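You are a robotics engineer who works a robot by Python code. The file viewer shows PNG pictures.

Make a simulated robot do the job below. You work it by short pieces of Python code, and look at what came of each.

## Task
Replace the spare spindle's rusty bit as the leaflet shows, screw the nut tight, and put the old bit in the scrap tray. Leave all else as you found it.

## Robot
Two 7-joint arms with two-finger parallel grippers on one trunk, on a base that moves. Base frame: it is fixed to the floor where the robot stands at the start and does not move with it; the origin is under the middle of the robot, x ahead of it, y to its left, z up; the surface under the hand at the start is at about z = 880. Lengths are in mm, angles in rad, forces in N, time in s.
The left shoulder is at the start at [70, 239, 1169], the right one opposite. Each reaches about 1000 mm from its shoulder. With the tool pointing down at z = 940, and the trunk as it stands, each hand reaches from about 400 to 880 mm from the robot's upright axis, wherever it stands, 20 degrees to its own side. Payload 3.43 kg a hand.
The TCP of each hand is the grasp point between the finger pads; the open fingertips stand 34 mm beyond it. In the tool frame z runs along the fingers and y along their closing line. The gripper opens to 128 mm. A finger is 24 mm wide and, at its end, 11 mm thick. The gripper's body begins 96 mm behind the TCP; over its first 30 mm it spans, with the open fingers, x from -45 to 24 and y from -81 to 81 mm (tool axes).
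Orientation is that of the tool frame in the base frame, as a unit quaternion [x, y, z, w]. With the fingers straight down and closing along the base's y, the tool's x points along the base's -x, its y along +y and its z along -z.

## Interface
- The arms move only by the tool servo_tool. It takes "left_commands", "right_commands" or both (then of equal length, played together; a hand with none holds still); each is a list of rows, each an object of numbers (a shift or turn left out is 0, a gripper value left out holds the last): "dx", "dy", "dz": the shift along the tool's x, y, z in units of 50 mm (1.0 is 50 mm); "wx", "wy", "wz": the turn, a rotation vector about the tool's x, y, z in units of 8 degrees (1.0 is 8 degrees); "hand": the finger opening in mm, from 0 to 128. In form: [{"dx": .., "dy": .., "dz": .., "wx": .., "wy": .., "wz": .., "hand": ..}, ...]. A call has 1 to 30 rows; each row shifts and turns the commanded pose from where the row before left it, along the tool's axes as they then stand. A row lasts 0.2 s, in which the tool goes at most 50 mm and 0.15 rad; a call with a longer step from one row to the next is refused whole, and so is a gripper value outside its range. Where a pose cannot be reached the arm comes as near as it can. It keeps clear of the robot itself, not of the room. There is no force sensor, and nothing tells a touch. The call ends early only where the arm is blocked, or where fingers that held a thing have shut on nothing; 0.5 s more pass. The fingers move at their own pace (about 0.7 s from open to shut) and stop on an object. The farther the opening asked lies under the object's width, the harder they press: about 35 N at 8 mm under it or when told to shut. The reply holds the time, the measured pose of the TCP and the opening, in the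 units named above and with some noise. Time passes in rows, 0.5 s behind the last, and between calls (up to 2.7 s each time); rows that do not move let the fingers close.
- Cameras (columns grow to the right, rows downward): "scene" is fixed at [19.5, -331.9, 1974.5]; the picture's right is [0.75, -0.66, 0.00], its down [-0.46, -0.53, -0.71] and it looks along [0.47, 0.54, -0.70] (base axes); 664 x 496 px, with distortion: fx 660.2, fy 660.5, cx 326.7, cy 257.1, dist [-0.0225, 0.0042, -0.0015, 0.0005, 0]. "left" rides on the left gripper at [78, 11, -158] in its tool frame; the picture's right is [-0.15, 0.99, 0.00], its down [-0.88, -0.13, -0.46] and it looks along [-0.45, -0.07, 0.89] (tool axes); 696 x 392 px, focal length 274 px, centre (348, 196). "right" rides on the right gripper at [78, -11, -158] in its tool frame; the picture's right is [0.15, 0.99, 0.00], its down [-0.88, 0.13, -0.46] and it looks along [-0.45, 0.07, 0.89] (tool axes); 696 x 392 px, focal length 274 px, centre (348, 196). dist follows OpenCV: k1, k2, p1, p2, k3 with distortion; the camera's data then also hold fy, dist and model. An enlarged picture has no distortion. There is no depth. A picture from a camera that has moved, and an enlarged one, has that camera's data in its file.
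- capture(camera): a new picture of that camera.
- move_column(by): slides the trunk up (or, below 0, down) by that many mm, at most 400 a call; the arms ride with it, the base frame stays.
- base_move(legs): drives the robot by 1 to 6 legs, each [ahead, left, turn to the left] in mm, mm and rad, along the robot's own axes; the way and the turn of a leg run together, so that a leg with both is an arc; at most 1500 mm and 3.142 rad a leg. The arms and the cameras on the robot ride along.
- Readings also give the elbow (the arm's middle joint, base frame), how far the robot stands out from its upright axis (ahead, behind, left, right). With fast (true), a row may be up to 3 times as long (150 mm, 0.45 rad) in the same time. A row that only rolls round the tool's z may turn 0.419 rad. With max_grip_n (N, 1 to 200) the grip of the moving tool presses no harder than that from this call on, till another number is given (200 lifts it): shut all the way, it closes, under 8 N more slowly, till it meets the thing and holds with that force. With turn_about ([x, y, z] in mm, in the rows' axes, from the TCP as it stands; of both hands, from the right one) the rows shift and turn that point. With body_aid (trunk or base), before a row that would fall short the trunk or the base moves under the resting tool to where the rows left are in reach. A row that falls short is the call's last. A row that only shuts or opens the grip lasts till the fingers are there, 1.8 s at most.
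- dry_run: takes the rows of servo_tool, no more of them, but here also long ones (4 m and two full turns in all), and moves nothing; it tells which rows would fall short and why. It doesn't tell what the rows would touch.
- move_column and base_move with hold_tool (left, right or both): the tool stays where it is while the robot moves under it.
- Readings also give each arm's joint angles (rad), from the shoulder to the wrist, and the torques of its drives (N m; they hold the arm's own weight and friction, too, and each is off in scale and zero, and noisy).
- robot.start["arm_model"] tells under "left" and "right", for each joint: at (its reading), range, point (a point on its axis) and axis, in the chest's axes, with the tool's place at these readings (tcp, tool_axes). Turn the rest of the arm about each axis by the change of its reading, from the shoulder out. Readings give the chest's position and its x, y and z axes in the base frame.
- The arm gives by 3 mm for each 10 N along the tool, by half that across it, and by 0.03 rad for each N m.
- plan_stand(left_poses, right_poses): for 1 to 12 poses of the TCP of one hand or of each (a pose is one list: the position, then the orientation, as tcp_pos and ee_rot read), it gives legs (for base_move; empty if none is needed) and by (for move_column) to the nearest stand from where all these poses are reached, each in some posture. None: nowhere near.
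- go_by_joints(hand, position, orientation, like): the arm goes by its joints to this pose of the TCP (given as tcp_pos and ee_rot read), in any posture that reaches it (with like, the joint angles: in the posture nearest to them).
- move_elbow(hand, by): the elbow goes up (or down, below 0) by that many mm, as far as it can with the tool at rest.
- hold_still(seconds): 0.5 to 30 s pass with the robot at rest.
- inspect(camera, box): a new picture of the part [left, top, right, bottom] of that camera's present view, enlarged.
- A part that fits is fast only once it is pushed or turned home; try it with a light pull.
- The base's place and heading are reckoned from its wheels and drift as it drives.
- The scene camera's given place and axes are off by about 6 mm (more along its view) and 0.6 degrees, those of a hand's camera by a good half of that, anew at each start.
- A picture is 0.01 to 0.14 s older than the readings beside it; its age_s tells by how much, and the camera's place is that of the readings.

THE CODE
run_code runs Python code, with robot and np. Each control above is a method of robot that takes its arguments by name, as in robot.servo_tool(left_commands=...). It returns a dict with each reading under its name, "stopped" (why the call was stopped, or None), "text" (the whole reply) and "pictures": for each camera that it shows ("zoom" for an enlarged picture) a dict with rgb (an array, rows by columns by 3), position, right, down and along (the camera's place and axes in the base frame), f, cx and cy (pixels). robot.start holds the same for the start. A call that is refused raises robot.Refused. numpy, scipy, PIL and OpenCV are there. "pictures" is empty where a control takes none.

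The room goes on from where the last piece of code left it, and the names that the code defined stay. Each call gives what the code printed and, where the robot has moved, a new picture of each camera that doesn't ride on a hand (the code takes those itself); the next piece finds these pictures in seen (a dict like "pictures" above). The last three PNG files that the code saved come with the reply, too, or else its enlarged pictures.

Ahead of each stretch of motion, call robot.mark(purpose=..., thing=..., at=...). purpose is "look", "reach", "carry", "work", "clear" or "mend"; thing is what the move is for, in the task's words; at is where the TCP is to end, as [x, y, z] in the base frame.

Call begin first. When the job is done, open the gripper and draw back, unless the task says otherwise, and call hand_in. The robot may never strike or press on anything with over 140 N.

Request:
begin()

```text
The code runs in /workdir/runs/start0.
clock: 0.0
left_tcp_pos: [415.4, 542.0, 1172.6]
left_ee_rot: [0.0, 1.0, -0.001, 0.0]
left_finger_gap: 127.9
left_joint angles: [0.082, 2.026, 0.166, 1.861, 2.077, -1.662, 0.333]
left_joint torques: [7.23, 21.09, 7.99, -3.23, -0.06, -0.1, -0.03]
left_elbow: [85.2, 620.5, 1364.8]
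right_tcp_pos: [603.3, -1.2, 1223.3]
right_ee_rot: [0.0, 1.0, 0.0, 0.0]
right_finger_gap: 128.2
right_joint angles: [1.918, 0.178, -1.295, 1.316, -1.304, 1.967, -1.901]
right_joint torques: [28.06, 7.88, 7.79, -3.82, 0.03, -0.03, -0.17]
right_elbow: [469.0, -285.2, 1322.8]
trunk travel left (down, up): [-649.0, 291.0]
robot x, y, heading: [-0.5, -2.6, 0.002]
stands out: [653.0, 299.0, 707.0, 362.0]
chest position: [3.3, 2.6, 1168.5]
chest axes: [[1.0, 0.0, -0.0034], [0.0, 1.0, -0.0019], [0.0034, 0.0019, 1.0]]
at 0 s; pictures: scene
```

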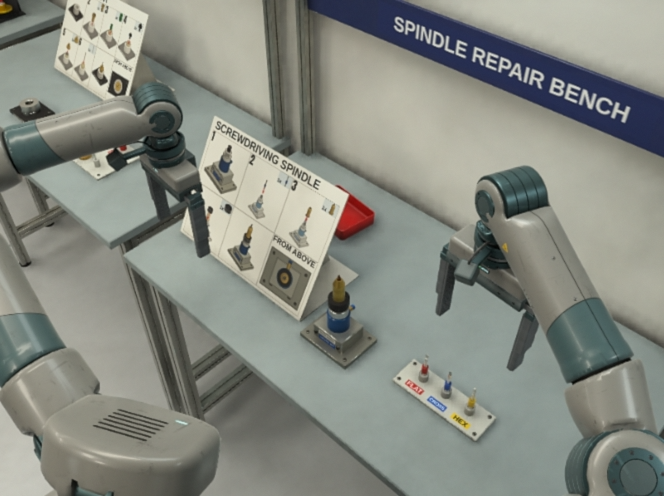

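```python
from PIL import Image
def save(p,name):
    Image.fromarray(np.asarray(p['rgb']).astype(np.uint8)).save(name)
r=robot.inspect(camera="scene",box=[170,105,370,325]); z1=r['pictures']['zoom']; save(z1,'a.png'); print(r['text'])
r=robot.inspect(camera="scene",box=[290,265,400,375]); z2=r['pictures']['zoom']; save(z2,'b.png')
r=robot.inspect(camera="scene",box=[385,340,505,450]); z3=r['pictures']['zoom']; save(z3,'c.png')
print({k:v for k,v in z1.items() if k!='rgb'}, z1['rgb'].shape)
print(robot.start['arm_model'])
```

```text
2.26 times; it has an f, cx and cy of its own
{'position': array([  19.5, -331.9, 1974.5]), 'right': array([ 0.7536, -0.6574,  0.    ]), 'down': array([-0.4615, -0.529 , -0.7122]), 'along': array([ 0.4682,  0.5367, -0.702 ]), 'f': 1492.7, 'cx': 460.5, 'cy': 344.0, 'age_s': 0.045} (498, 664, 3)
{'left': {'at': [0.08133, 2.02545, 0.16546, 1.86104, 2.07747, -1.66173, 0.33388], 'range': [[-1.15192, 2.96706], [-0.40143, 2.56563], [-2.56563, 2.56563], [0.03491, 2.51327], [-2.86234, 2.86234], [-2.00713, 2.00713], [-3.00197, 3.00197]], 'point': [[66.1, 161.0, 0.9], [66.1, 237.2, 1.0], [61.3, 352.5, 57.5], [81.8, 619.3, 196.8], [191.0, 611.5, 223.0], [406.2, 536.8, 244.8], [406.5, 536.9, 189.8]], 'axis': [[0.0, -1.0, -0.0019], [0.9964, -0.0002, 0.0846], [0.0372, -0.8975, -0.4393], [0.239, 0.4349, -0.8682], [-0.9403, 0.3266, -0.0953], [-0.3277, -0.9448, -0.0045], [-0.0058, -0.0028, 1.0]], 'slides': [False, False, False, False, False, False, False], 'tcp': [407.6, 537.4, 8.8], 'tool_axes': [[-1.0, 0.0, -0.0058], [0.0, 1.0, 0.0028], [0.0058, 0.0028, -1.0]]}, 'right': {'at': [1.91864, 0.17802, -1.29503, 1.31685, -1.30306, 1.96699, -1.89979], 'range': [[-1.15192, 2.96706], [-0.40143, 2.56563], [-2.56563, 2.56563], [0.03491, 2.51327], [-2.86234, 2.86234],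 [-2.00713, 2.00713], [-3.00197, 3.00197]], 'point': [[66.1, -165.6, 0.3], [66.1, -241.7, 0.1], [184.8, -264.5, 43.6], [464.1, -287.0, 155.4], [524.7, -206.5, 205.6], [592.5, -7.0, 295.1], [592.9, -6.8, 240.1]], 'axis': [[0.0, -1.0, -0.0019], [0.3441, 0.0018, -0.9389], [0.9241, -0.1778, 0.3383], [-0.3763, -0.2697, 0.8864], [0.2964, 0.8714, 0.391], [-0.9461, 0.3239, -0.0047], [0.0062, 0.0037, -1.0]], 'slides': [False, False, False, False, False, False, False], 'tcp': [594.0, -6.2, 59.1], 'tool_axes': [[-1.0, 0.0008, -0.0062], [0.0008, 1.0, 0.0037], [0.0062, 0.0037, -1.0]]}}
at 0 s; pictures: a.png, b.png, c.png
```

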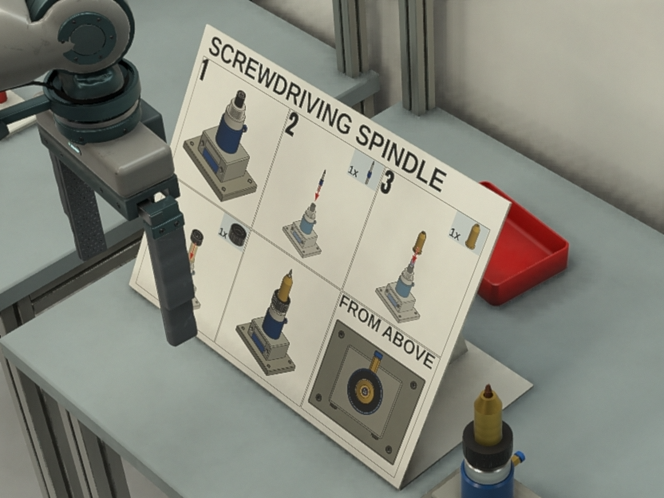

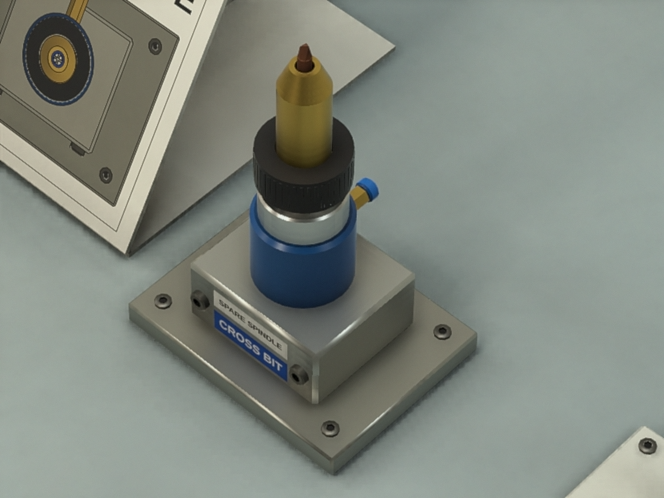

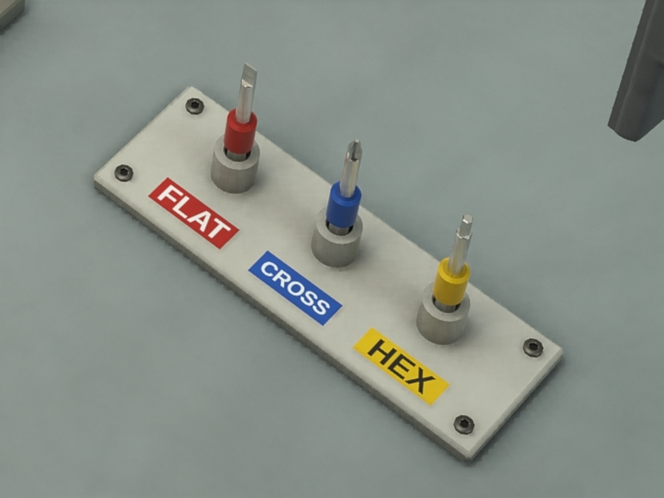

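```python
r=robot.inspect(camera="scene",box=[195,125,295,225]); save(r['pictures']['zoom'],'a.png')
r=robot.inspect(camera="scene",box=[240,160,350,260]); save(r['pictures']['zoom'],'b.png')
r=robot.inspect(camera="scene",box=[185,190,295,290]); save(r['pictures']['zoom'],'c.png')
```

```text
at 0 s; pictures: a.png, b.png, c.png
```

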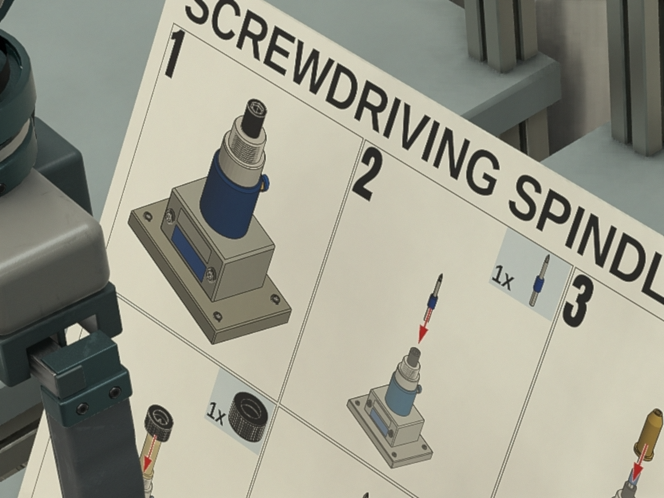

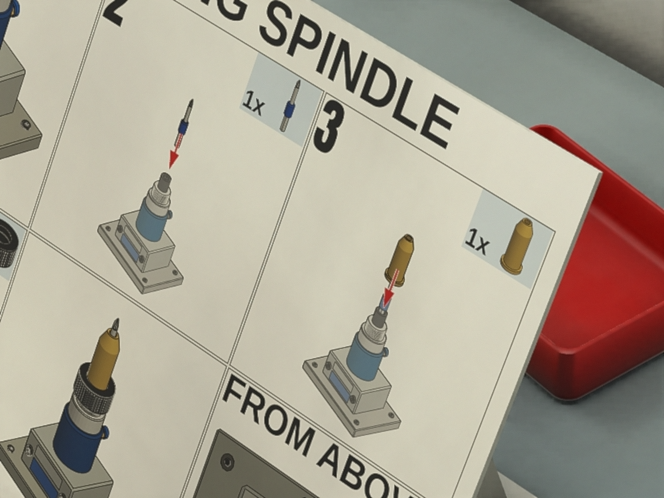

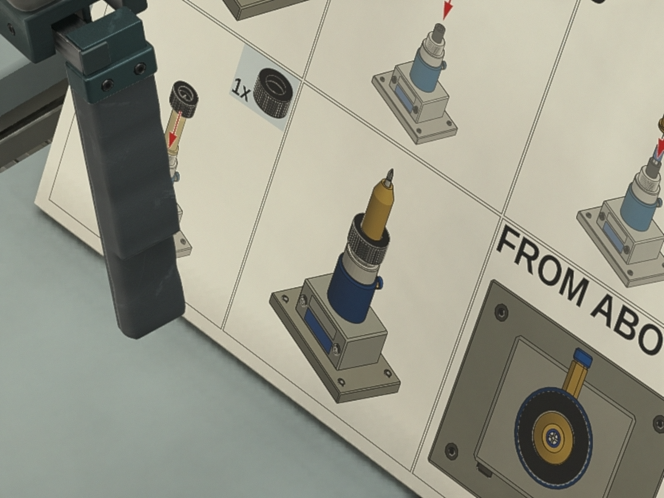

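```python
r=robot.capture(camera="left"); L0=r['pictures']['left']; save(L0,'a.png'); print(r['text'])
r=robot.capture(camera="right"); R0=r['pictures']['right']; save(R0,'b.png'); print(r)
r=robot.inspect(camera="scene",box=[0,0,200,200]); save(r['pictures']['zoom'],'c.png')
```

```text
taken
{'stopped': None, 'text': 'taken', 'taken': '', 'pictures': {'right': {'position': array([ 523.5,  -13.2, 1382.2]), 'right': array([-1.453e-01,  9.893e-01, -5.000e-04]), 'down': array([0.8811, 0.1296, 0.4547]), 'along': array([ 0.45  ,  0.0656, -0.8906]), 'f': 274.5, 'cx': 348.0, 'cy': 196.0, 'age_s': 0.048, 'rgb': array([[[146, 158, 158],
        [145, 157, 158],
        [146, 157, 159],
        ...,
        [204, 201, 198],
        [203, 200, 197],
        [202, 200, 196]],

       [[145, 156, 158],
        [149, 160, 161],
        [149, 160, 162],
        ...,
        [202, 200, 197],
        [203, 201, 197],
        [200, 198, 194]],

       [[141, 152, 154],
        [144, 154, 156],
        [144, 155, 157],
        ...,
        [203, 201, 197],
        [200, 197, 194],
        [198, 196, 191]],

       ...,

       [[100,  96,  89],
        [100,  95,  89],
        [101,  97,  91],
        ...,
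        [190, 185, 175],
        [190, 185, 176],
        [189, 184, 175]],

       [[103,  98,  90],
        [103,  98,  91],
        [101,  97,  90],
        ...,
        [191, 185, 176],
        [189, 184, 175],
        [191, 185, 176]],

       [[108, 103,  95],
        [103,  98,  90],
        [102,  98,  89],
        ...,
        [190, 185, 175],
        [190, 185, 174],
        [191, 185, 175]]], shape=(392, 696, 3), dtype=uint8)}}}
at 0 s; pictures: a.png, b.png, c.png
```

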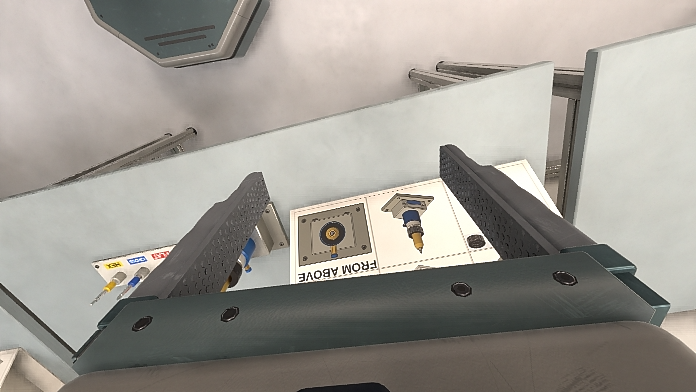

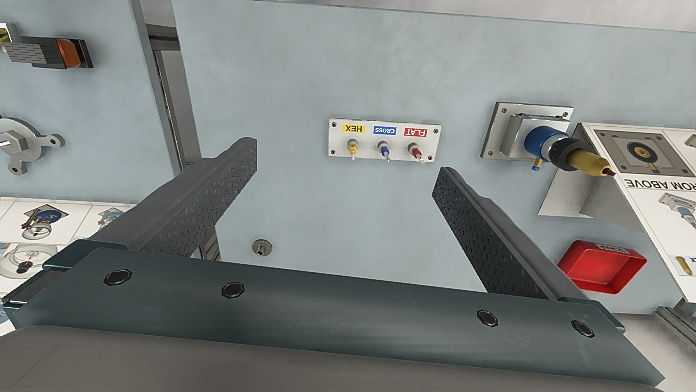

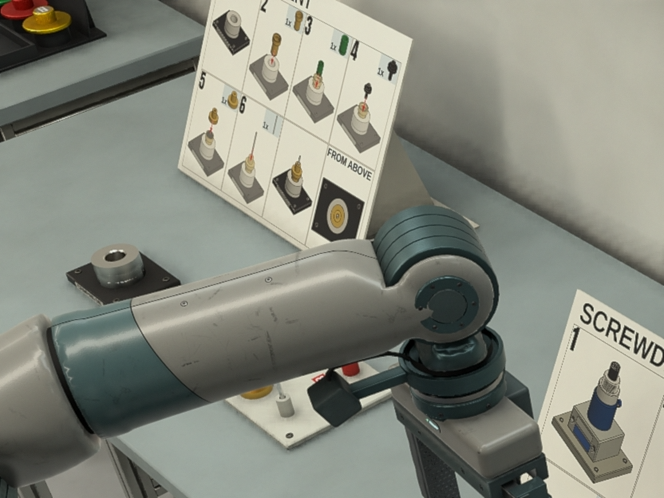

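```python
r=robot.inspect(camera="right",box=[230,225,300,270]); save(r['pictures']['zoom'],'a.png')
r=robot.inspect(camera="right",box=[470,90,640,200]); zr1=r['pictures']['zoom']; save(zr1,'b.png')
r=robot.inspect(camera="right",box=[320,105,450,180]); zr2=r['pictures']['zoom']; save(zr2,'c.png')
for z in (zr1,zr2): print({k:v for k,v in z.items() if k!='rgb'}, z['rgb'].shape)
```

```text
{'position': array([ 523.5,  -13.2, 1382.2]), 'right': array([-1.453e-01,  9.893e-01, -5.000e-04]), 'down': array([0.8811, 0.1296, 0.4547]), 'along': array([ 0.45  ,  0.0656, -0.8906]), 'f': 978.3, 'cx': -389.7, 'cy': 377.7, 'age_s': 0.048} (392, 696, 3)
{'position': array([ 523.5,  -13.2, 1382.2]), 'right': array([-1.453e-01,  9.893e-01, -5.000e-04]), 'down': array([0.8811, 0.1296, 0.4547]), 'along': array([ 0.45  ,  0.0656, -0.8906]), 'f': 1434.8, 'cx': 154.6, 'cy': 475.6, 'age_s': 0.048} (392, 696, 3)
at 0 s; pictures: a.png, b.png, c.png
```

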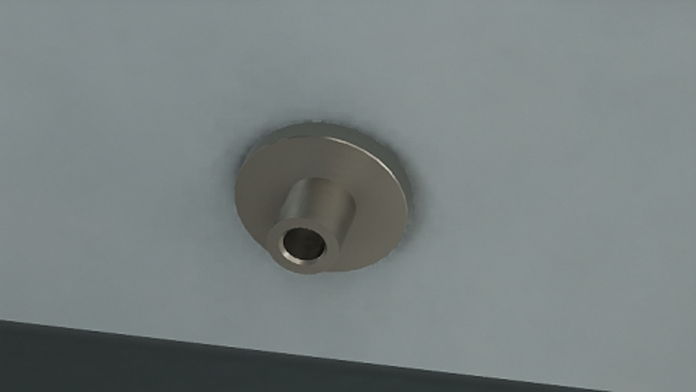

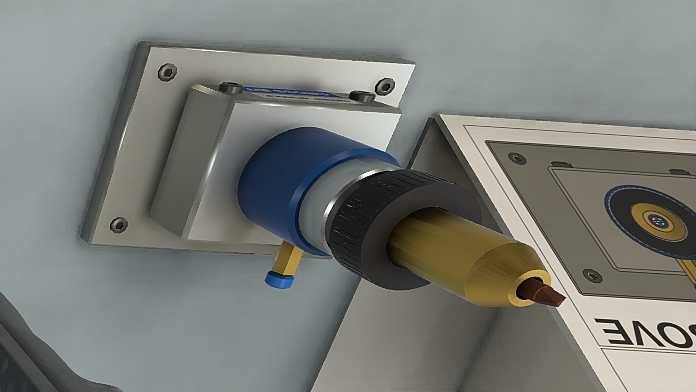

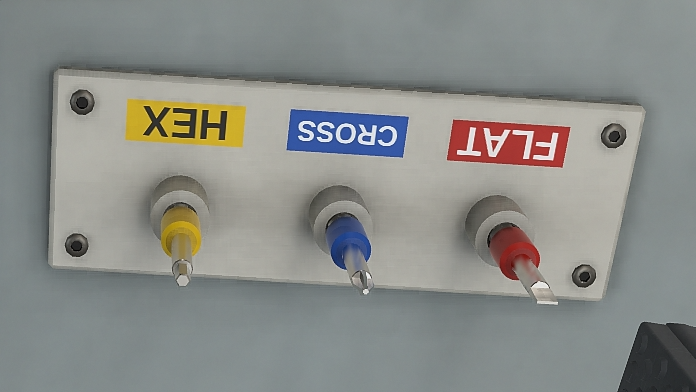

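```python
def ray(p,u,v):
    d=np.array(p['along'])+np.array(p['right'])*(u-p['cx'])/p['f']+np.array(p['down'])*(v-p['cy'])/p['f']
    return np.array(p['position'],float), d/np.linalg.norm(d)
def tri(*obs):
    A=np.zeros((3,3));b=np.zeros(3);rs=[ray(*o) for o in obs]
    for o,d in rs:
        M=np.eye(3)-np.outer(d,d);A+=M;b+=M@o
    x=np.linalg.solve(A,b)
    return x.round(1),[round(float(np.linalg.norm(np.cross(x-o,d))),1) for o,d in rs]
def onz(p,u,v,z):
    o,d=ray(p,u,v);return (o+d*(z-o[2])/d[2]).round(1)
def proj(p,X):
    d=np.array(X,float)-p['position'];w=d@p['along']
    return np.array([p['cx']+p['f']*(d@p['right'])/w,p['cy']+p['f']*(d@p['down'])/w])
print('tip',tri((z2,305,44),(zr1,563,299)))
for a,b in [((162,301),(385,86)),((330,428),(167,72)),((442,331),(119,225))]: print('sp screw',tri((z2,*a),(zr1,*b)))
print('cross',tri((z3,356,141),(zr2,366,291)))
print('hex',tri((z3,467,217),(zr2,183,281)))
print('flat',tri((z3,250,66),(zr2,547,303)))
for a,b in [((194,106),(584,276)),((123,173),(613,135)),((533,347),(76,245)),((463,424),(82,101))]: print('rack screw',tri((z3,*a),(zr2,*b)))
print('stand',onz(R0,262,247,885))
print('tray',[onz(R0,*q,905) for q in [(574,240),(648,258),(612,295),(556,268)]])
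r=robot.inspect(camera="right",box=[540,225,660,305]); zr3=r['pictures']['zoom']; save(zr3,'a.png')
r=robot.inspect(camera="left",box=[280,170,520,290]); zl1=r['pictures']['zoom']; Image.fromarray(zl1['rgb'][::-1,::-1]).save('b.png')
r=robot.inspect(camera="scene",box=[310,270,370,330]); z4=r['pictures']['zoom']; save(z4,'c.png')
```

```text
tip (array([ 592.7,  290.3, 1101. ]), [4.1, 4.1])
sp screw (array([554. , 343.6, 920.5]), [6.2, 6.2])
sp screw (array([564.2, 244. , 916.9]), [6.7, 6.7])
sp screw (array([635.4, 247.4, 922.1]), [6.3, 6.3])
cross (array([665.9,  67.6, 962.8]), [6.1, 6.1])
hex (array([672.8,  12.9, 959.3]), [5.4, 5.4])
flat (array([656.6, 119.1, 973.2]), [6.3, 6.3])
rack screw (array([667.8, 152.9, 901.7]), [6.8, 6.8])
rack screw (array([618. , 148. , 903.2]), [6.9, 6.9])
rack screw (array([691.5, -22. , 883.8]), [5.7, 5.7])
rack screw (array([638.8, -26.8, 888.5]), [6.1, 6.1])
stand [ 930.2 -149.1  885. ]
tray [array([798.6, 512.3, 905. ]), array([820.2, 698.6, 905. ]), array([935.7, 685. , 905. ]), array([876.6, 511.9, 905. ])]
at 0 s; pictures: a.png, b.png, c.png
```

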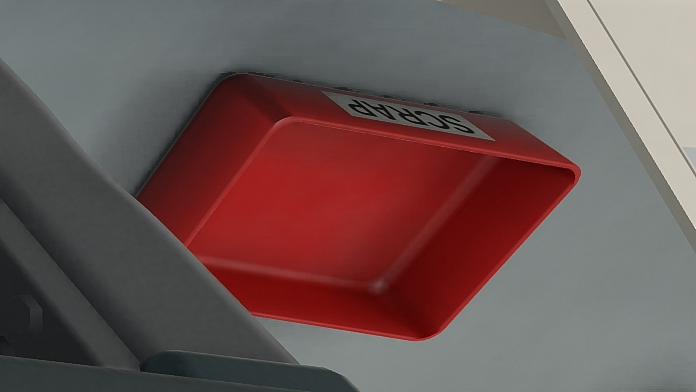

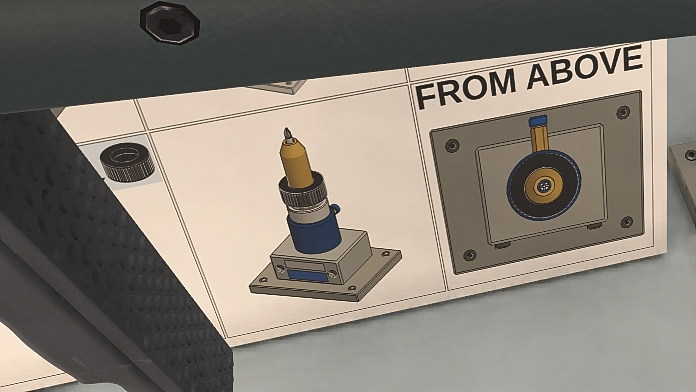

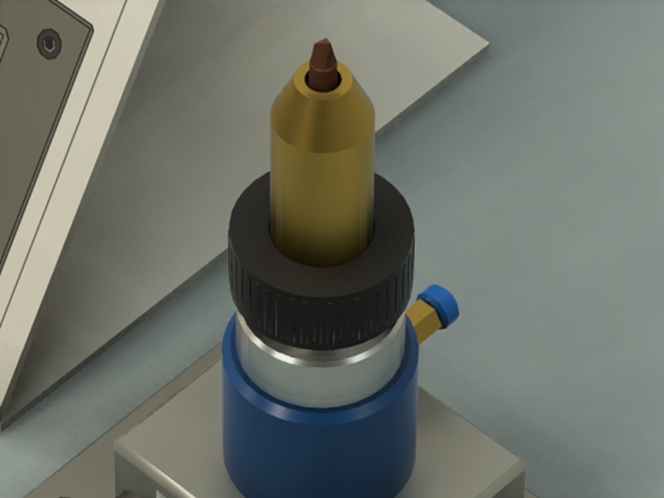

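```python
import cv2
def zoom(cam,box):
    return robot.inspect(camera=cam,box=[int(round(b)) for b in box])['pictures']['zoom']
zl2=zoom('left',[80,235,200,310]); save(zl2,'a.png')
zl3=zoom('left',[250,185,410,295]); save(zl3,'b.png')
z5=zoom('scene',[250,225,370,325]); save(z5,'c.png')
print({k:v for k,v in L0.items() if k!='rgb'})
print({k:v for k,v in robot.start['pictures']['scene'].items() if k!='rgb'})
print([k for k in robot.start])
```

```text
{'position': array([ 338.9,  553.4, 1331.4]), 'right': array([ 0.1468,  0.9891, -0.0011]), 'down': array([ 0.8809, -0.1302,  0.455 ]), 'along': array([ 0.4499, -0.0678, -0.8905]), 'f': 274.5, 'cx': 348.0, 'cy': 196.0, 'age_s': 0.042}
{'position': array([  19.5, -331.9, 1974.5]), 'right': array([ 0.7536, -0.6574,  0.    ]), 'down': array([-0.4615, -0.529 , -0.7122]), 'along': array([ 0.4682,  0.5367, -0.702 ]), 'f': 660.2, 'cx': 326.7, 'cy': 257.1, 'fy': 660.5, 'dist': array([-0.0225,  0.0042, -0.0015,  0.0005,  0.    ]), 'model': 'radial', 'age_s': 0.045}
['stopped', 'text', 'clock', 'left_tcp_pos', 'left_ee_rot', 'left_finger_gap', 'left_joint angles', 'left_joint torques', 'left_elbow', 'right_tcp_pos', 'right_ee_rot', 'right_finger_gap', 'right_joint angles', 'right_joint torques', 'right_elbow', 'trunk travel left (down, up)', 'robot x, y, heading', 'stands out', 'chest position', 'chest axes', 'pictures', 'arm_model']
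at 0 s; pictures: a.png, b.png, c.png
```

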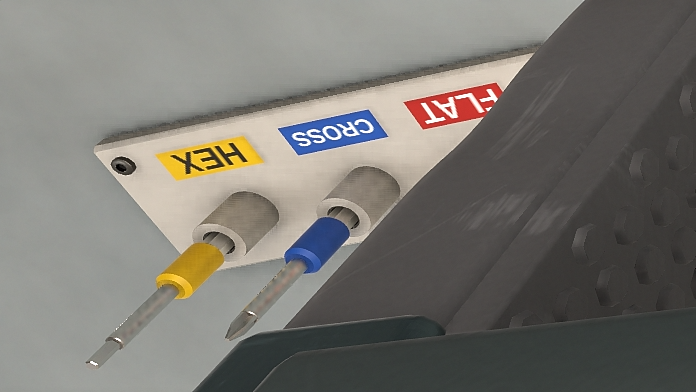

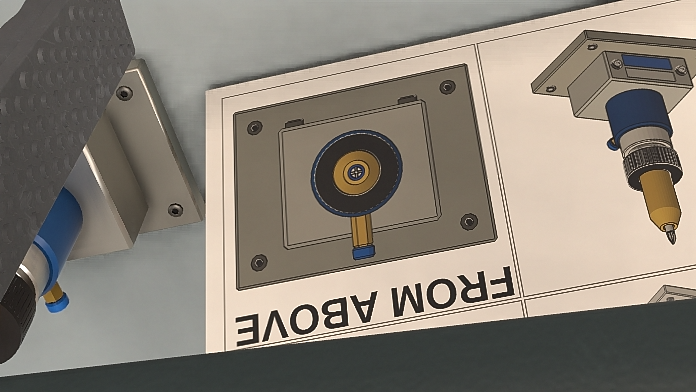

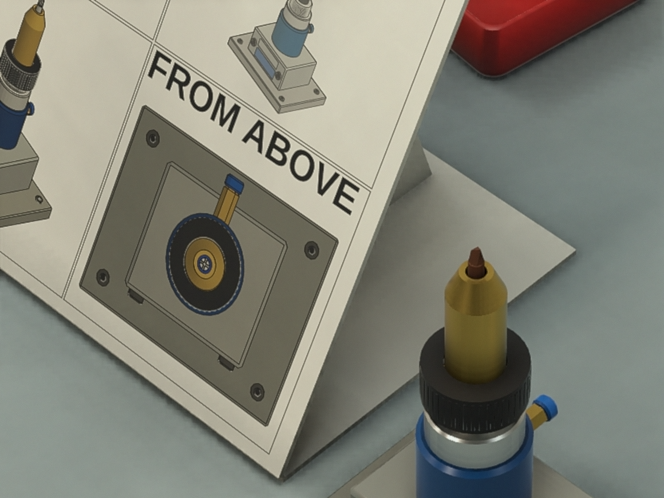

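```python
from scipy.spatial.transform import Rotation as Rot
from scipy.optimize import least_squares
def camR(p):
    M=np.array([p['right'],p['down'],p['along']],float).T
    U,_,Vt=np.linalg.svd(M);return U@Vt
def corr(p,c):
    R=camR(p);R2=R@Rot.from_rotvec(c[3:6]).as_matrix()
    q=dict(p);q['position']=np.array(p['position'])+R@c[:3];q['right'],q['down'],q['along']=R2.T
    return q
OBS=[] # (cam,pic,name,u,v)
def add(cam,p,d):
    for k,(u,v) in d.items(): OBS.append((cam,p,k,u,v))
add('scene',z5,dict(fTL=(153,138),fTR=(312,250),fBL=(103,277),fBR=(257,391),fC=(205,264),lBR=(281,479)))
add('left',zl3,dict(fTL=(469,221),fTR=(259,263),fBL=(448,87),fBR=(254,127),fC=(356,172),lBR=(206,91),sFL=(124,93),sBL=(176,210)))
add('right',zr1,dict(fTR=(593,275),fBR=(517,158),fC=(658,220),lBR=(438,114),sFL=(385,86),sFR=(167,72),sBR=(119,225),tip=(563,299)))
add('scene',z2,dict(sFL=(162,301),sFR=(330,428),sBR=(442,331),tip=(305,45)))
add('scene',z3,dict(rBL=(194,106),rFL=(123,173),rBR=(533,347),rFR=(463,424),cross=(356,141),hex=(467,218),flat=(250,66)))
add('right',zr2,dict(rBL=(584,276),rFL=(613,135),rBR=(76,245),rFR=(82,101),cross=(366,291),hex=(183,281),flat=(547,303)))
add('left',zl2,dict(rFR=(123,165),cross=(228,338),hex=(92,364)))
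CAMS=['scene','left','right']
def solveBA(extra=None,verbose=True):
    names=sorted({o[2] for o in OBS}); X0=[]
    for n in names:
        ob=[(o[1],o[3],o[4]) for o in OBS if o[2]==n]
        X0.append(tri(*ob)[0] if len(ob)>1 else onz(*ob[0],895))
    # per-viewpoint pose noise for hand cams
    vps=sorted({(o[0],)+tuple(np.round(o[1]['position'],1)) for o in OBS if o[0]!='scene'})
    nv=len(vps)
    def un(x): return {c:x[6*i:6*i+6] for i,c in enumerate(CAMS)},{v:x[18+6*i:24+6*i] for i,v in enumerate(vps)},{n:x[18+6*nv+3*i:21+6*nv+3*i] for i,n in enumerate(names)}
    def res(x):
        C,V,P=un(x);r=[]
        for cam,p,n,u,v in OBS:
            c=C[cam]
            if cam!='scene': c=c+V[(cam,)+tuple(np.round(p['position'],1))]
            r+=list((proj(corr(p,c),P[n])-[u,v])/1.0)
        r+=list(C['scene']/[4,4,7,.007,.007,.007])
        for c in ('left','right'): r+=list(C[c]/[2.2,2.2,3.5,.004,.004,.004])
        for v in vps: r+=list(V[v]/[.4,.4,.4,.0012,.0012,.0012])
        for g in (['rBL','rFL','rBR','rFR'],['sFL','sFR','sBR','sBL'],['cross','hex','flat']):
            z=np.array([P[k][2] for k in g]); r+=list((z-z.mean())/0.2)
        r+=list((P['sFL']+P['sBR']-P['sFR']-P['sBL'])/0.2)
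        r+=list((P['rFL']+P['rBR']-P['rFR']-P['rBL'])/0.2)
        if extra: r+=list(extra(C,P))
        return np.array(r)
    s=least_squares(res,np.r_[np.zeros(18+6*nv),np.ravel(X0)],x_scale='jac')
    C,V,P=un(s.x); cov=np.linalg.pinv(s.jac.T@s.jac); sC,sV,sP=un(np.sqrt(np.diag(cov)))
    if verbose:
        print('cost',s.cost,'rms px',np.sqrt(np.mean(s.fun[:2*len(OBS)]**2)))
        for c in CAMS: print(c,C[c][:3].round(1),C[c][3:].round(4),'+-',sC[c].round(4))
        for n in names: print(n,P[n].round(1),sP[n].round(1))
        for i,o in enumerate(OBS):
            e=s.fun[2*i:2*i+2]
            if np.hypot(*e)>2: print('big',o[0],o[2],e.round(1))
    return C,V,P
np.set_printoptions(suppress=True,linewidth=160)
C,V,P=solveBA()
print((P['sFL']+P['sBR'])/2)
```

```text
cost 10.426964493099543 rms px 0.32394452308013183
scene [-0.9 -3.  -3.7] [ 0.0054 -0.0064  0.0048] +- [3.347  3.0916 4.7307 0.0027 0.0028 0.0029]
left [-1.3 -1.  -2.1] [ 0.0031 -0.0045  0.0043] +- [2.0535 1.898  2.6603 0.0033 0.0031 0.0026]
right [0.4 0.8 4.4] [-0.006   0.0013 -0.0025] +- [1.9067 1.7648 2.5747 0.0031 0.0029 0.0026]
cross [664.   72.1 971.4] [2.6 2.1 3.5]
fBL [573.7 532.  916.3] [2.8 2.5 4.1]
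fBR [582.3 433.  916.2] [2.6 2.2 3.8]
fC [595.8 483.9 946.7] [2.6 2.3 3.7]
fTL [609.  534.9 977.8] [2.8 2.4 3.8]
fTR [618.  436.1 977.6] [2.6 2.1 3.5]
flat [659.6 126.9 971.4] [2.6 2.1 3.5]
hex [668.9  17.4 971.4] [2.6 2.2 3.5]
lBR [571.3 405.7 891.3] [2.5 2.1 3.9]
rBL [672.9 163.  895.1] [2.8 2.2 3.9]
rBR [688.5 -16.  895.1] [2.9 2.4 3.9]
rFL [623.  158.7 895.1] [2.6 2.2 3.9]
rFR [638.6 -20.3 895.1] [2.7 2.4 3.9]
sBL [637.4 373.8 899.4] [2.7 2.1 3.8]
sBR [646.7 268.2 899.4] [2.7 2.  3.8]
sFL [561.7 367.  899.4] [2.5 2.1 3.8]
sFR [571.1 261.4 899.4] [2.5 2.  3.8]
tip [ 603.4  315.7 1081.1] [2.4 2.3 3.3]
[604.23396331 317.59111125 899.36694109]
at 0 s; pictures: none, as the robot has not moved
```

```python
def cs(p): return corr(p,C['scene'])
def cl(p): return corr(p,C['left'])
def cr(p): return corr(p,C['right'])
pts=np.array([P[k] for k in ['fBL','fBR','fTL','fTR','fC','lBR']]);m=pts.mean(0);n=np.linalg.svd(pts-m)[2][2];print('normal',n)
def onplane(p,u,v,m,n):
    o,d=ray(p,u,v);return (o+d*((m-o)@n)/(d@n)).round(1)
print('leaf TR',onplane(cs(z1),511,203,m,n),'TL',onplane(cs(z1),207,24,m,n),'BL',onplane(cs(z1),129,286,m,n))
print('foot',tri((cs(z5),576,250),(cr(R0),538,215)))
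print('tray near-right top corner',tri((cs(z5),487,32),(cr(zr3),283,120)),'bottom',tri((cs(z5),488,77),(cr(zr3),226,74)))
print('table corner',tri((cs(z1),0,339),(cl(L0),552,62)))
def circ(p,c,z,r,n=90):
    a=np.linspace(0,2*np.pi,n);return np.array([proj(p,[c[0]+r*np.cos(t),c[1]+r*np.sin(t),z]) for t in a])
def overlay(p,c,rings,name,s=2):
    im=cv2.resize(np.ascontiguousarray(p['rgb']),None,fx=s,fy=s,interpolation=cv2.INTER_CUBIC)
    for z,r in rings:
        for q in circ(p,c,z,r,60): cv2.circle(im,(int(q[0]*s),int(q[1]*s)),1,(0,255,0),-1)
    Image.fromarray(im).save(name)
ax=np.array([604.2,317.5])
rings=[(1069,7.5),(1054,13),(1013,23.5),(995,23.5),(974,25),(937,25)]
overlay(cs(z4),ax,rings,'a.png');overlay(cr(zr1),ax,rings,'b.png')
rb=[(895,10),(912,10),(921,6),(938,6),(971,1)]
overlay(cl(zl2),P['cross'][:2],rb,'c.png')
```

```text
normal [ 0.8634884   0.07958967 -0.49804946]
leaf TR [ 720.2  417.1 1151.8] TL [ 682.6  834.7 1153.3] BL [532.8 822.8 891.8]
foot (array([762.7, 423.5, 888.3]), [0.0, 0.0])
tray near-right top corner (array([816. , 544.1, 911.7]), [0.8, 0.8]) bottom (array([817.8, 545.7, 878. ]), [0.5, 0.5])
table corner (array([387.4, 841.2, 891.5]), [1.0, 1.0])
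at 0 s; pictures: a.png, b.png, c.png
```

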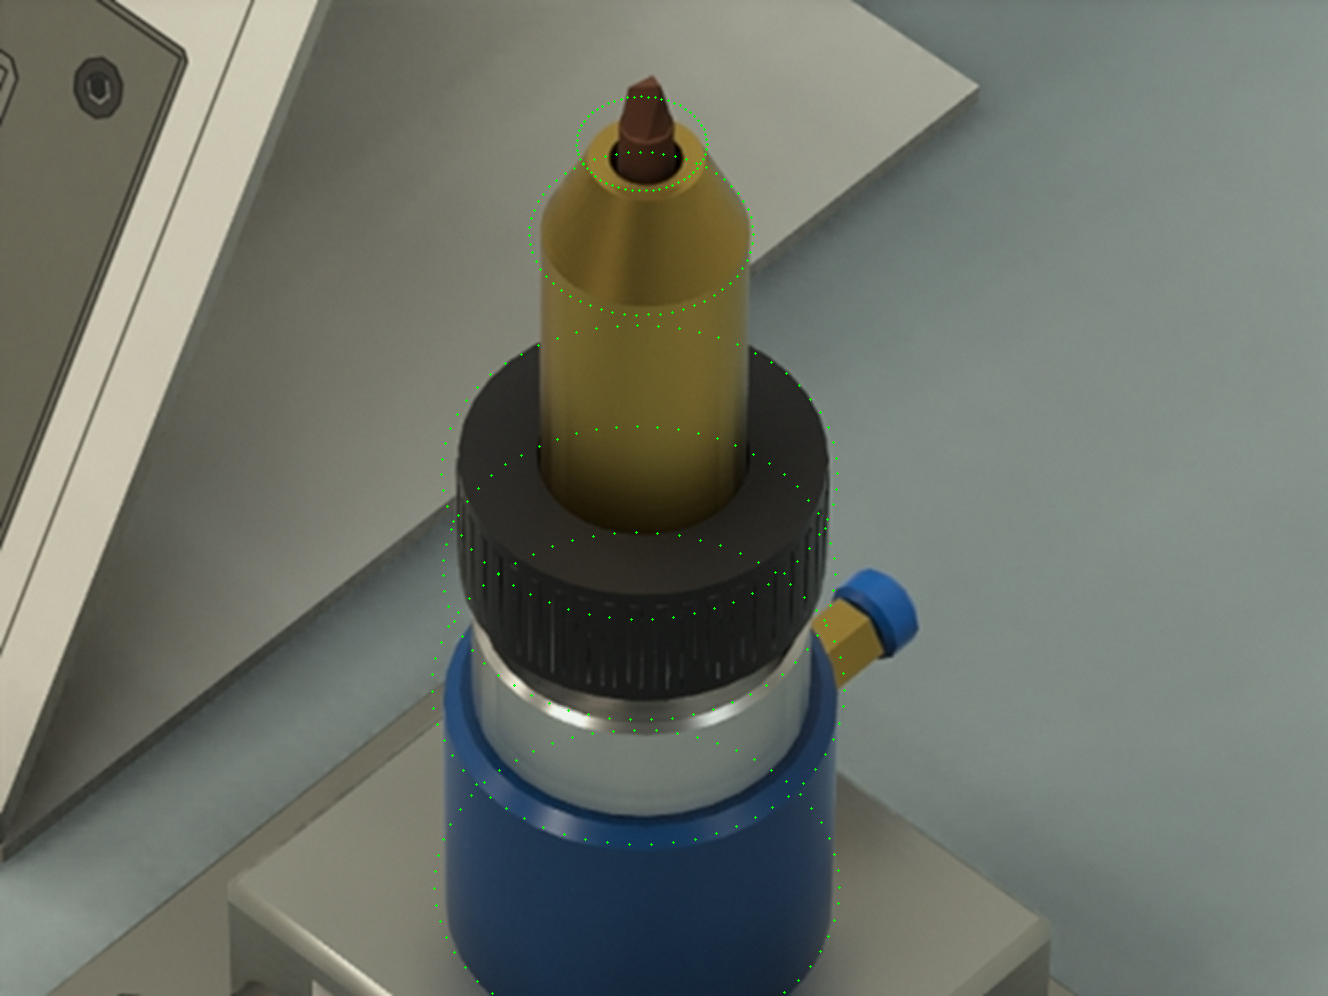

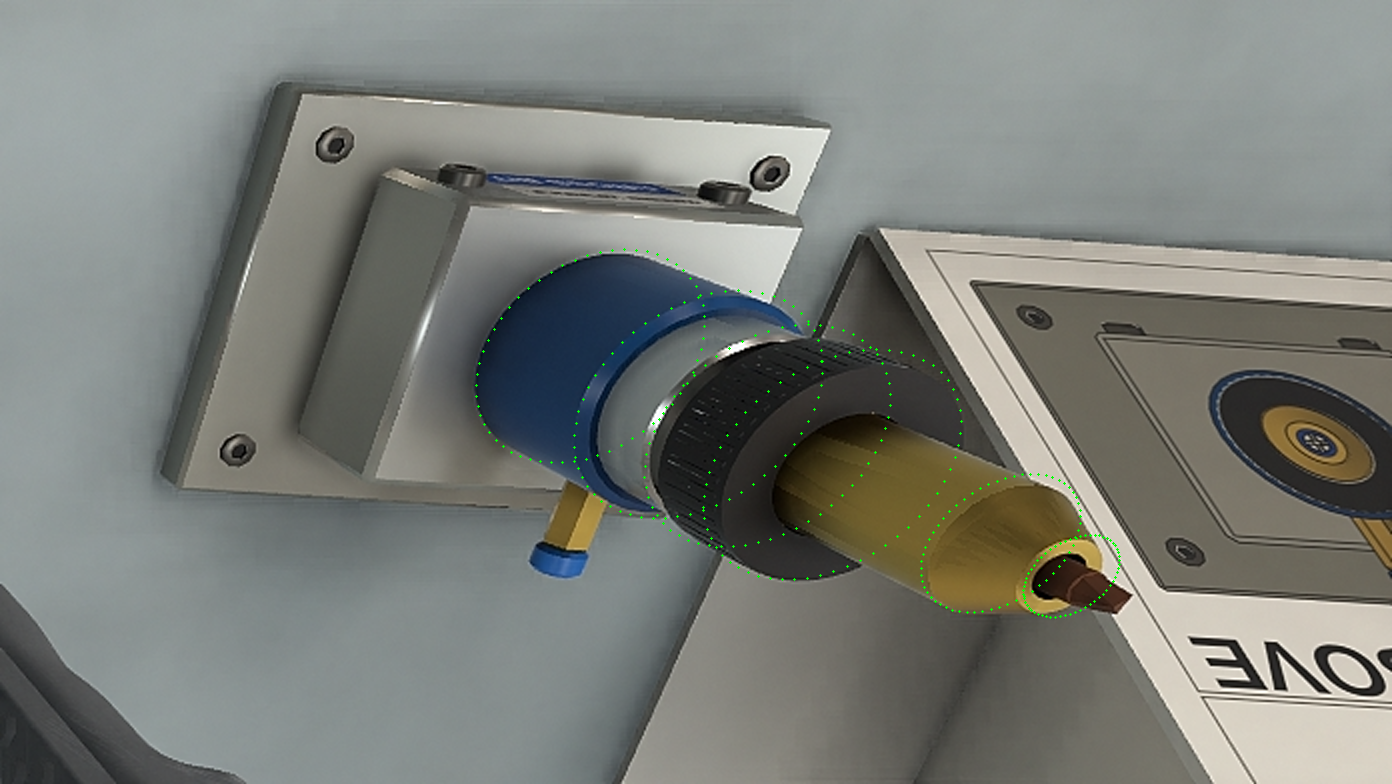

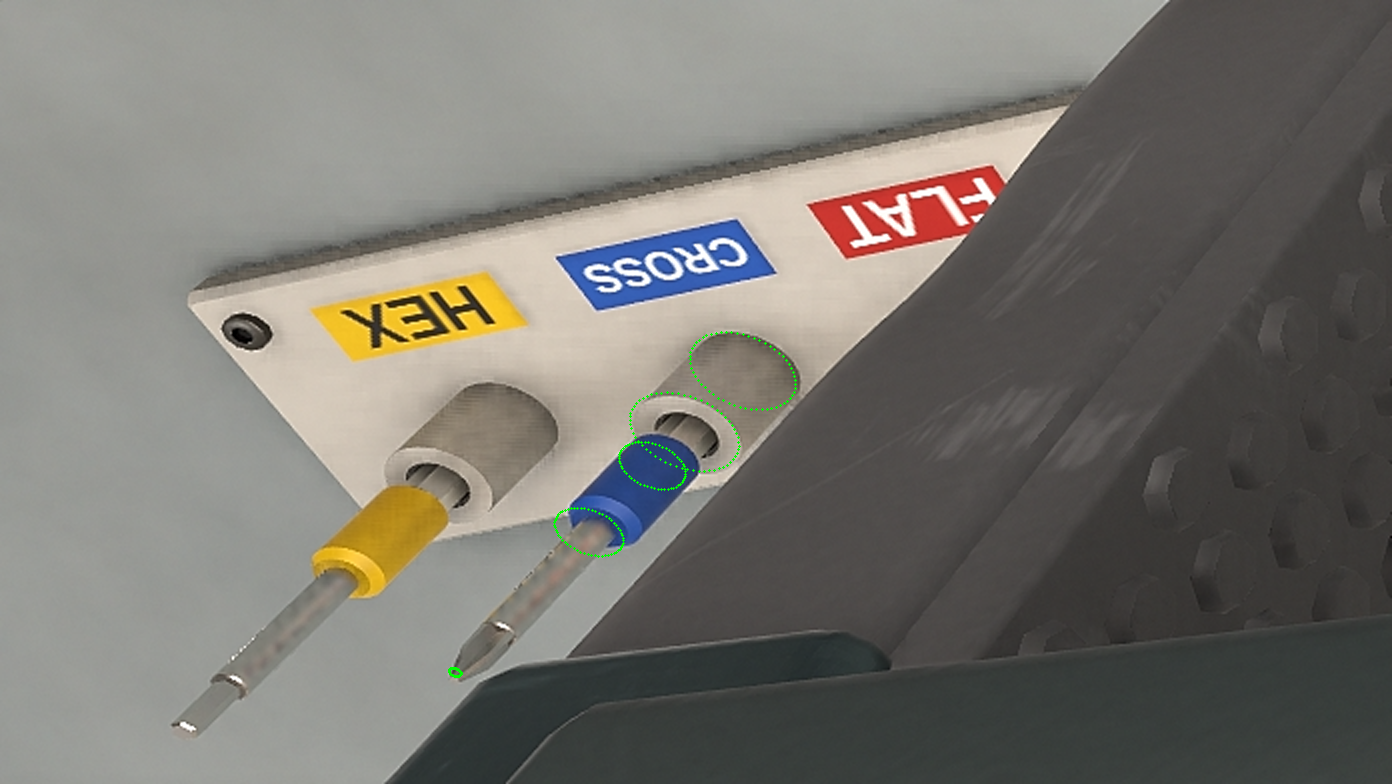

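```python
for z in (912,920):
    print('tray rim',z,[onz(cr(zr3),*q,z) for q in [(283,117),(588,167),(425,345)]])
print('front edge',onz(cl(L0),552,62,888),onz(cl(L0),0,201,888),onz(cr(R0),290,1,888))
print('base outline',[onz(cl(L0),*q,200) for q in [(85,8),(165,67),(243,54),(268,8)]])
print('legs',[onz(cl(L0),*q,0) for q in [(190,132),(165,138),(413,73),(440,66)]])
def Rdown(yaw): return Rot.from_euler('z',yaw)*Rot.from_quat([0,1,0,0])
def pose(p,yaw): return [float(v) for v in list(p)+list(Rdown(yaw).as_quat())]
r=robot.plan_stand(left_poses=[pose([604,317,1080],0),pose([865,610,985],0),pose([800,520,1250],0)],right_poses=[pose([604,317,1030],0),pose([604,317,1140],0),pose([664,72,955],0),pose([520,200,925],0)])
print(r['text'])
print(robot.dry_run(right_commands=[dict(dy=4.0,dz=1.0)])['text'])
```

```text
tray rim 912 [array([815.2, 543.7, 912. ]), array([820.9, 692.4, 912. ]), array([932.5, 685.7, 912. ])]
tray rim 920 [array([810.2, 534.2, 920. ]), array([815.8, 680.3, 920. ]), array([925.5, 673.7, 920. ])]
front edge [388.6 842.9 888. ] [ 473.  -118.9  888. ] [ 470.6 -107.3  888. ]
base outline [array([  50.1, -323.4,  200. ]), array([ 265.5, -133.6,  200. ]), array([268.5, 169.4, 200. ]), array([146.5, 299.8, 200. ])]
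legs [array([ 542. , -263.4,    0. ]), array([ 551.4, -397.6,    0. ]), array([443.5, 823.1,   0. ]), array([433.4, 941.4,   0. ])]
legs: [[225.0, 150.0, 0.0]]
by: 0.0
every row is in reach
at 0 s; pictures: scene
```

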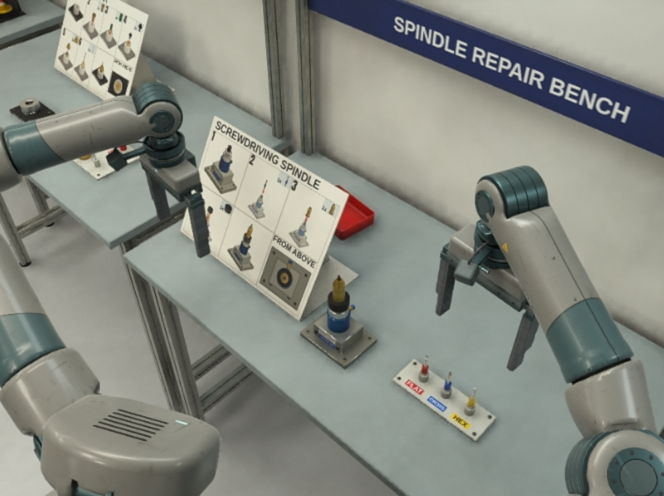

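```python
def show(r):
    print('stopped',r['stopped'],'clock',r.get('clock'))
    for h in ('left','right'):
        print(h,r[h+'_tcp_pos'],r[h+'_ee_rot'],'gap',r[h+'_finger_gap'],'q',r[h+'_joint angles'],'elbow',r[h+'_elbow'])
robot.mark(purpose="reach",thing="nut of the spare spindle",at=[753,139,1223])
r=robot.move_column(by=150,hold_tool="both"); print(r['text'])
if not r['stopped']:
    r=robot.base_move(legs=[[150,140,0]]); print(r['text'])
last=r
```

```text
clock: 2.8
left_tcp_pos: [416.4, 542.3, 1172.7]
left_ee_rot: [0.0, 1.0, -0.001, 0.0]
left_finger_gap: 127.9
left_joint angles: [0.079, 1.824, -0.035, 2.033, 1.817, -1.499, 0.44]
left_joint torques: [7.69, 23.01, 8.7, -1.9, 0.06, -0.13, -0.06]
left_elbow: [94.7, 656.6, 1423.3]
right_tcp_pos: [604.0, -1.3, 1223.0]
right_ee_rot: [0.001, 1.0, -0.001, 0.0]
right_finger_gap: 128.2
right_joint angles: [1.714, 0.25, -1.388, 1.55, -1.436, 1.789, -1.812]
right_joint torques: [29.79, 6.49, 9.06, -3.24, 0.14, 0.03, -0.23]
right_elbow: [491.4, -315.3, 1383.1]
trunk travel left (down, up): [-799.0, 141.0]
robot x, y, heading: [-0.5, -2.6, 0.002]
stands out: [650.0, 299.0, 737.0, 383.0]
chest position: [3.7, 2.6, 1317.7]
chest axes: [[1.0, 0.0, -0.0035], [0.0, 1.0, -0.002], [0.0035, 0.002, 1.0]]
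clock: 5.3
left_tcp_pos: [565.9, 678.3, 1173.7]
left_ee_rot: [0.0, 1.0, -0.001, 0.0]
left_finger_gap: 127.9
left_joint angles: [0.082, 1.824, -0.035, 2.037, 1.819, -1.501, 0.442]
left_joint torques: [7.21, 22.34, 8.32, -1.75, -0.12, 0.09, -0.03]
left_elbow: [243.7, 790.4, 1427.2]
right_tcp_pos: [751.2, 135.3, 1224.5]
right_ee_rot: [0.001, 1.0, 0.0, 0.0]
right_finger_gap: 128.2
right_joint angles: [1.714, 0.251, -1.386, 1.552, -1.435, 1.789, -1.812]
right_joint torques: [28.82, 5.98, 8.88, -3.01, -0.08, -0.1, -0.25]
right_elbow: [638.3, -177.8, 1385.1]
trunk travel left (down, up): [-798.0, 142.0]
robot x, y, heading: [147.1, 137.8, -0.003]
stands out: [649.0, 299.0, 736.0, 385.0]
chest position: [153.4, 138.8, 1318.1]
chest axes: [[1.0, 0.0001, -0.0028], [-0.0001, 1.0, -0.0013], [0.0028, 0.0013, 1.0]]
at 5 s; pictures: scene
```

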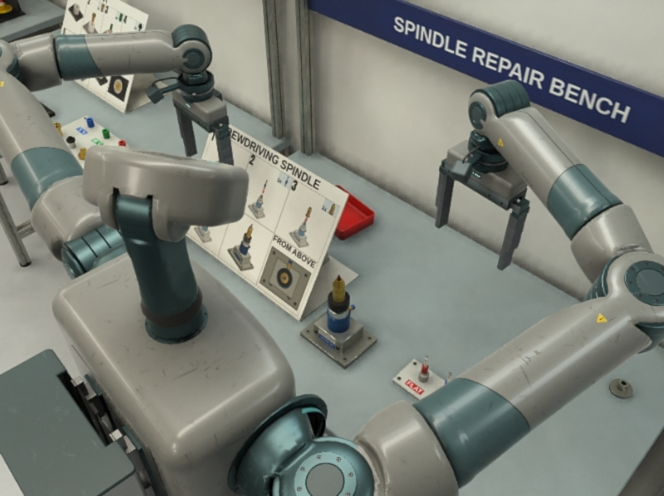

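```python
def cap(cam): return robot.capture(camera=cam)['pictures'][cam]
def zat(cam,full,X,w):
    u,v=proj(corr(full,C[cam]),X); H,W=full['rgb'].shape[:2]; h=w*H/W
    l=min(max(u-w/2,0),W-w); t=min(max(v-h/2,0),H-h)
    return zoom(cam,[l,t,l+w,t+h])
R1=cap('right'); save(R1,'a.png')
zr4=zat('right',R1,[655,72,920],160); save(zr4,'b.png')
zr5=zat('right',R1,[604,317,1000],200); save(zr5,'c.png')
print(R1['position'],zr4['position'])
```

```text
[ 673.8  123.4 1381.9] [ 673.8  123.4 1381.9]
at 5 s; pictures: a.png, b.png, c.png
```

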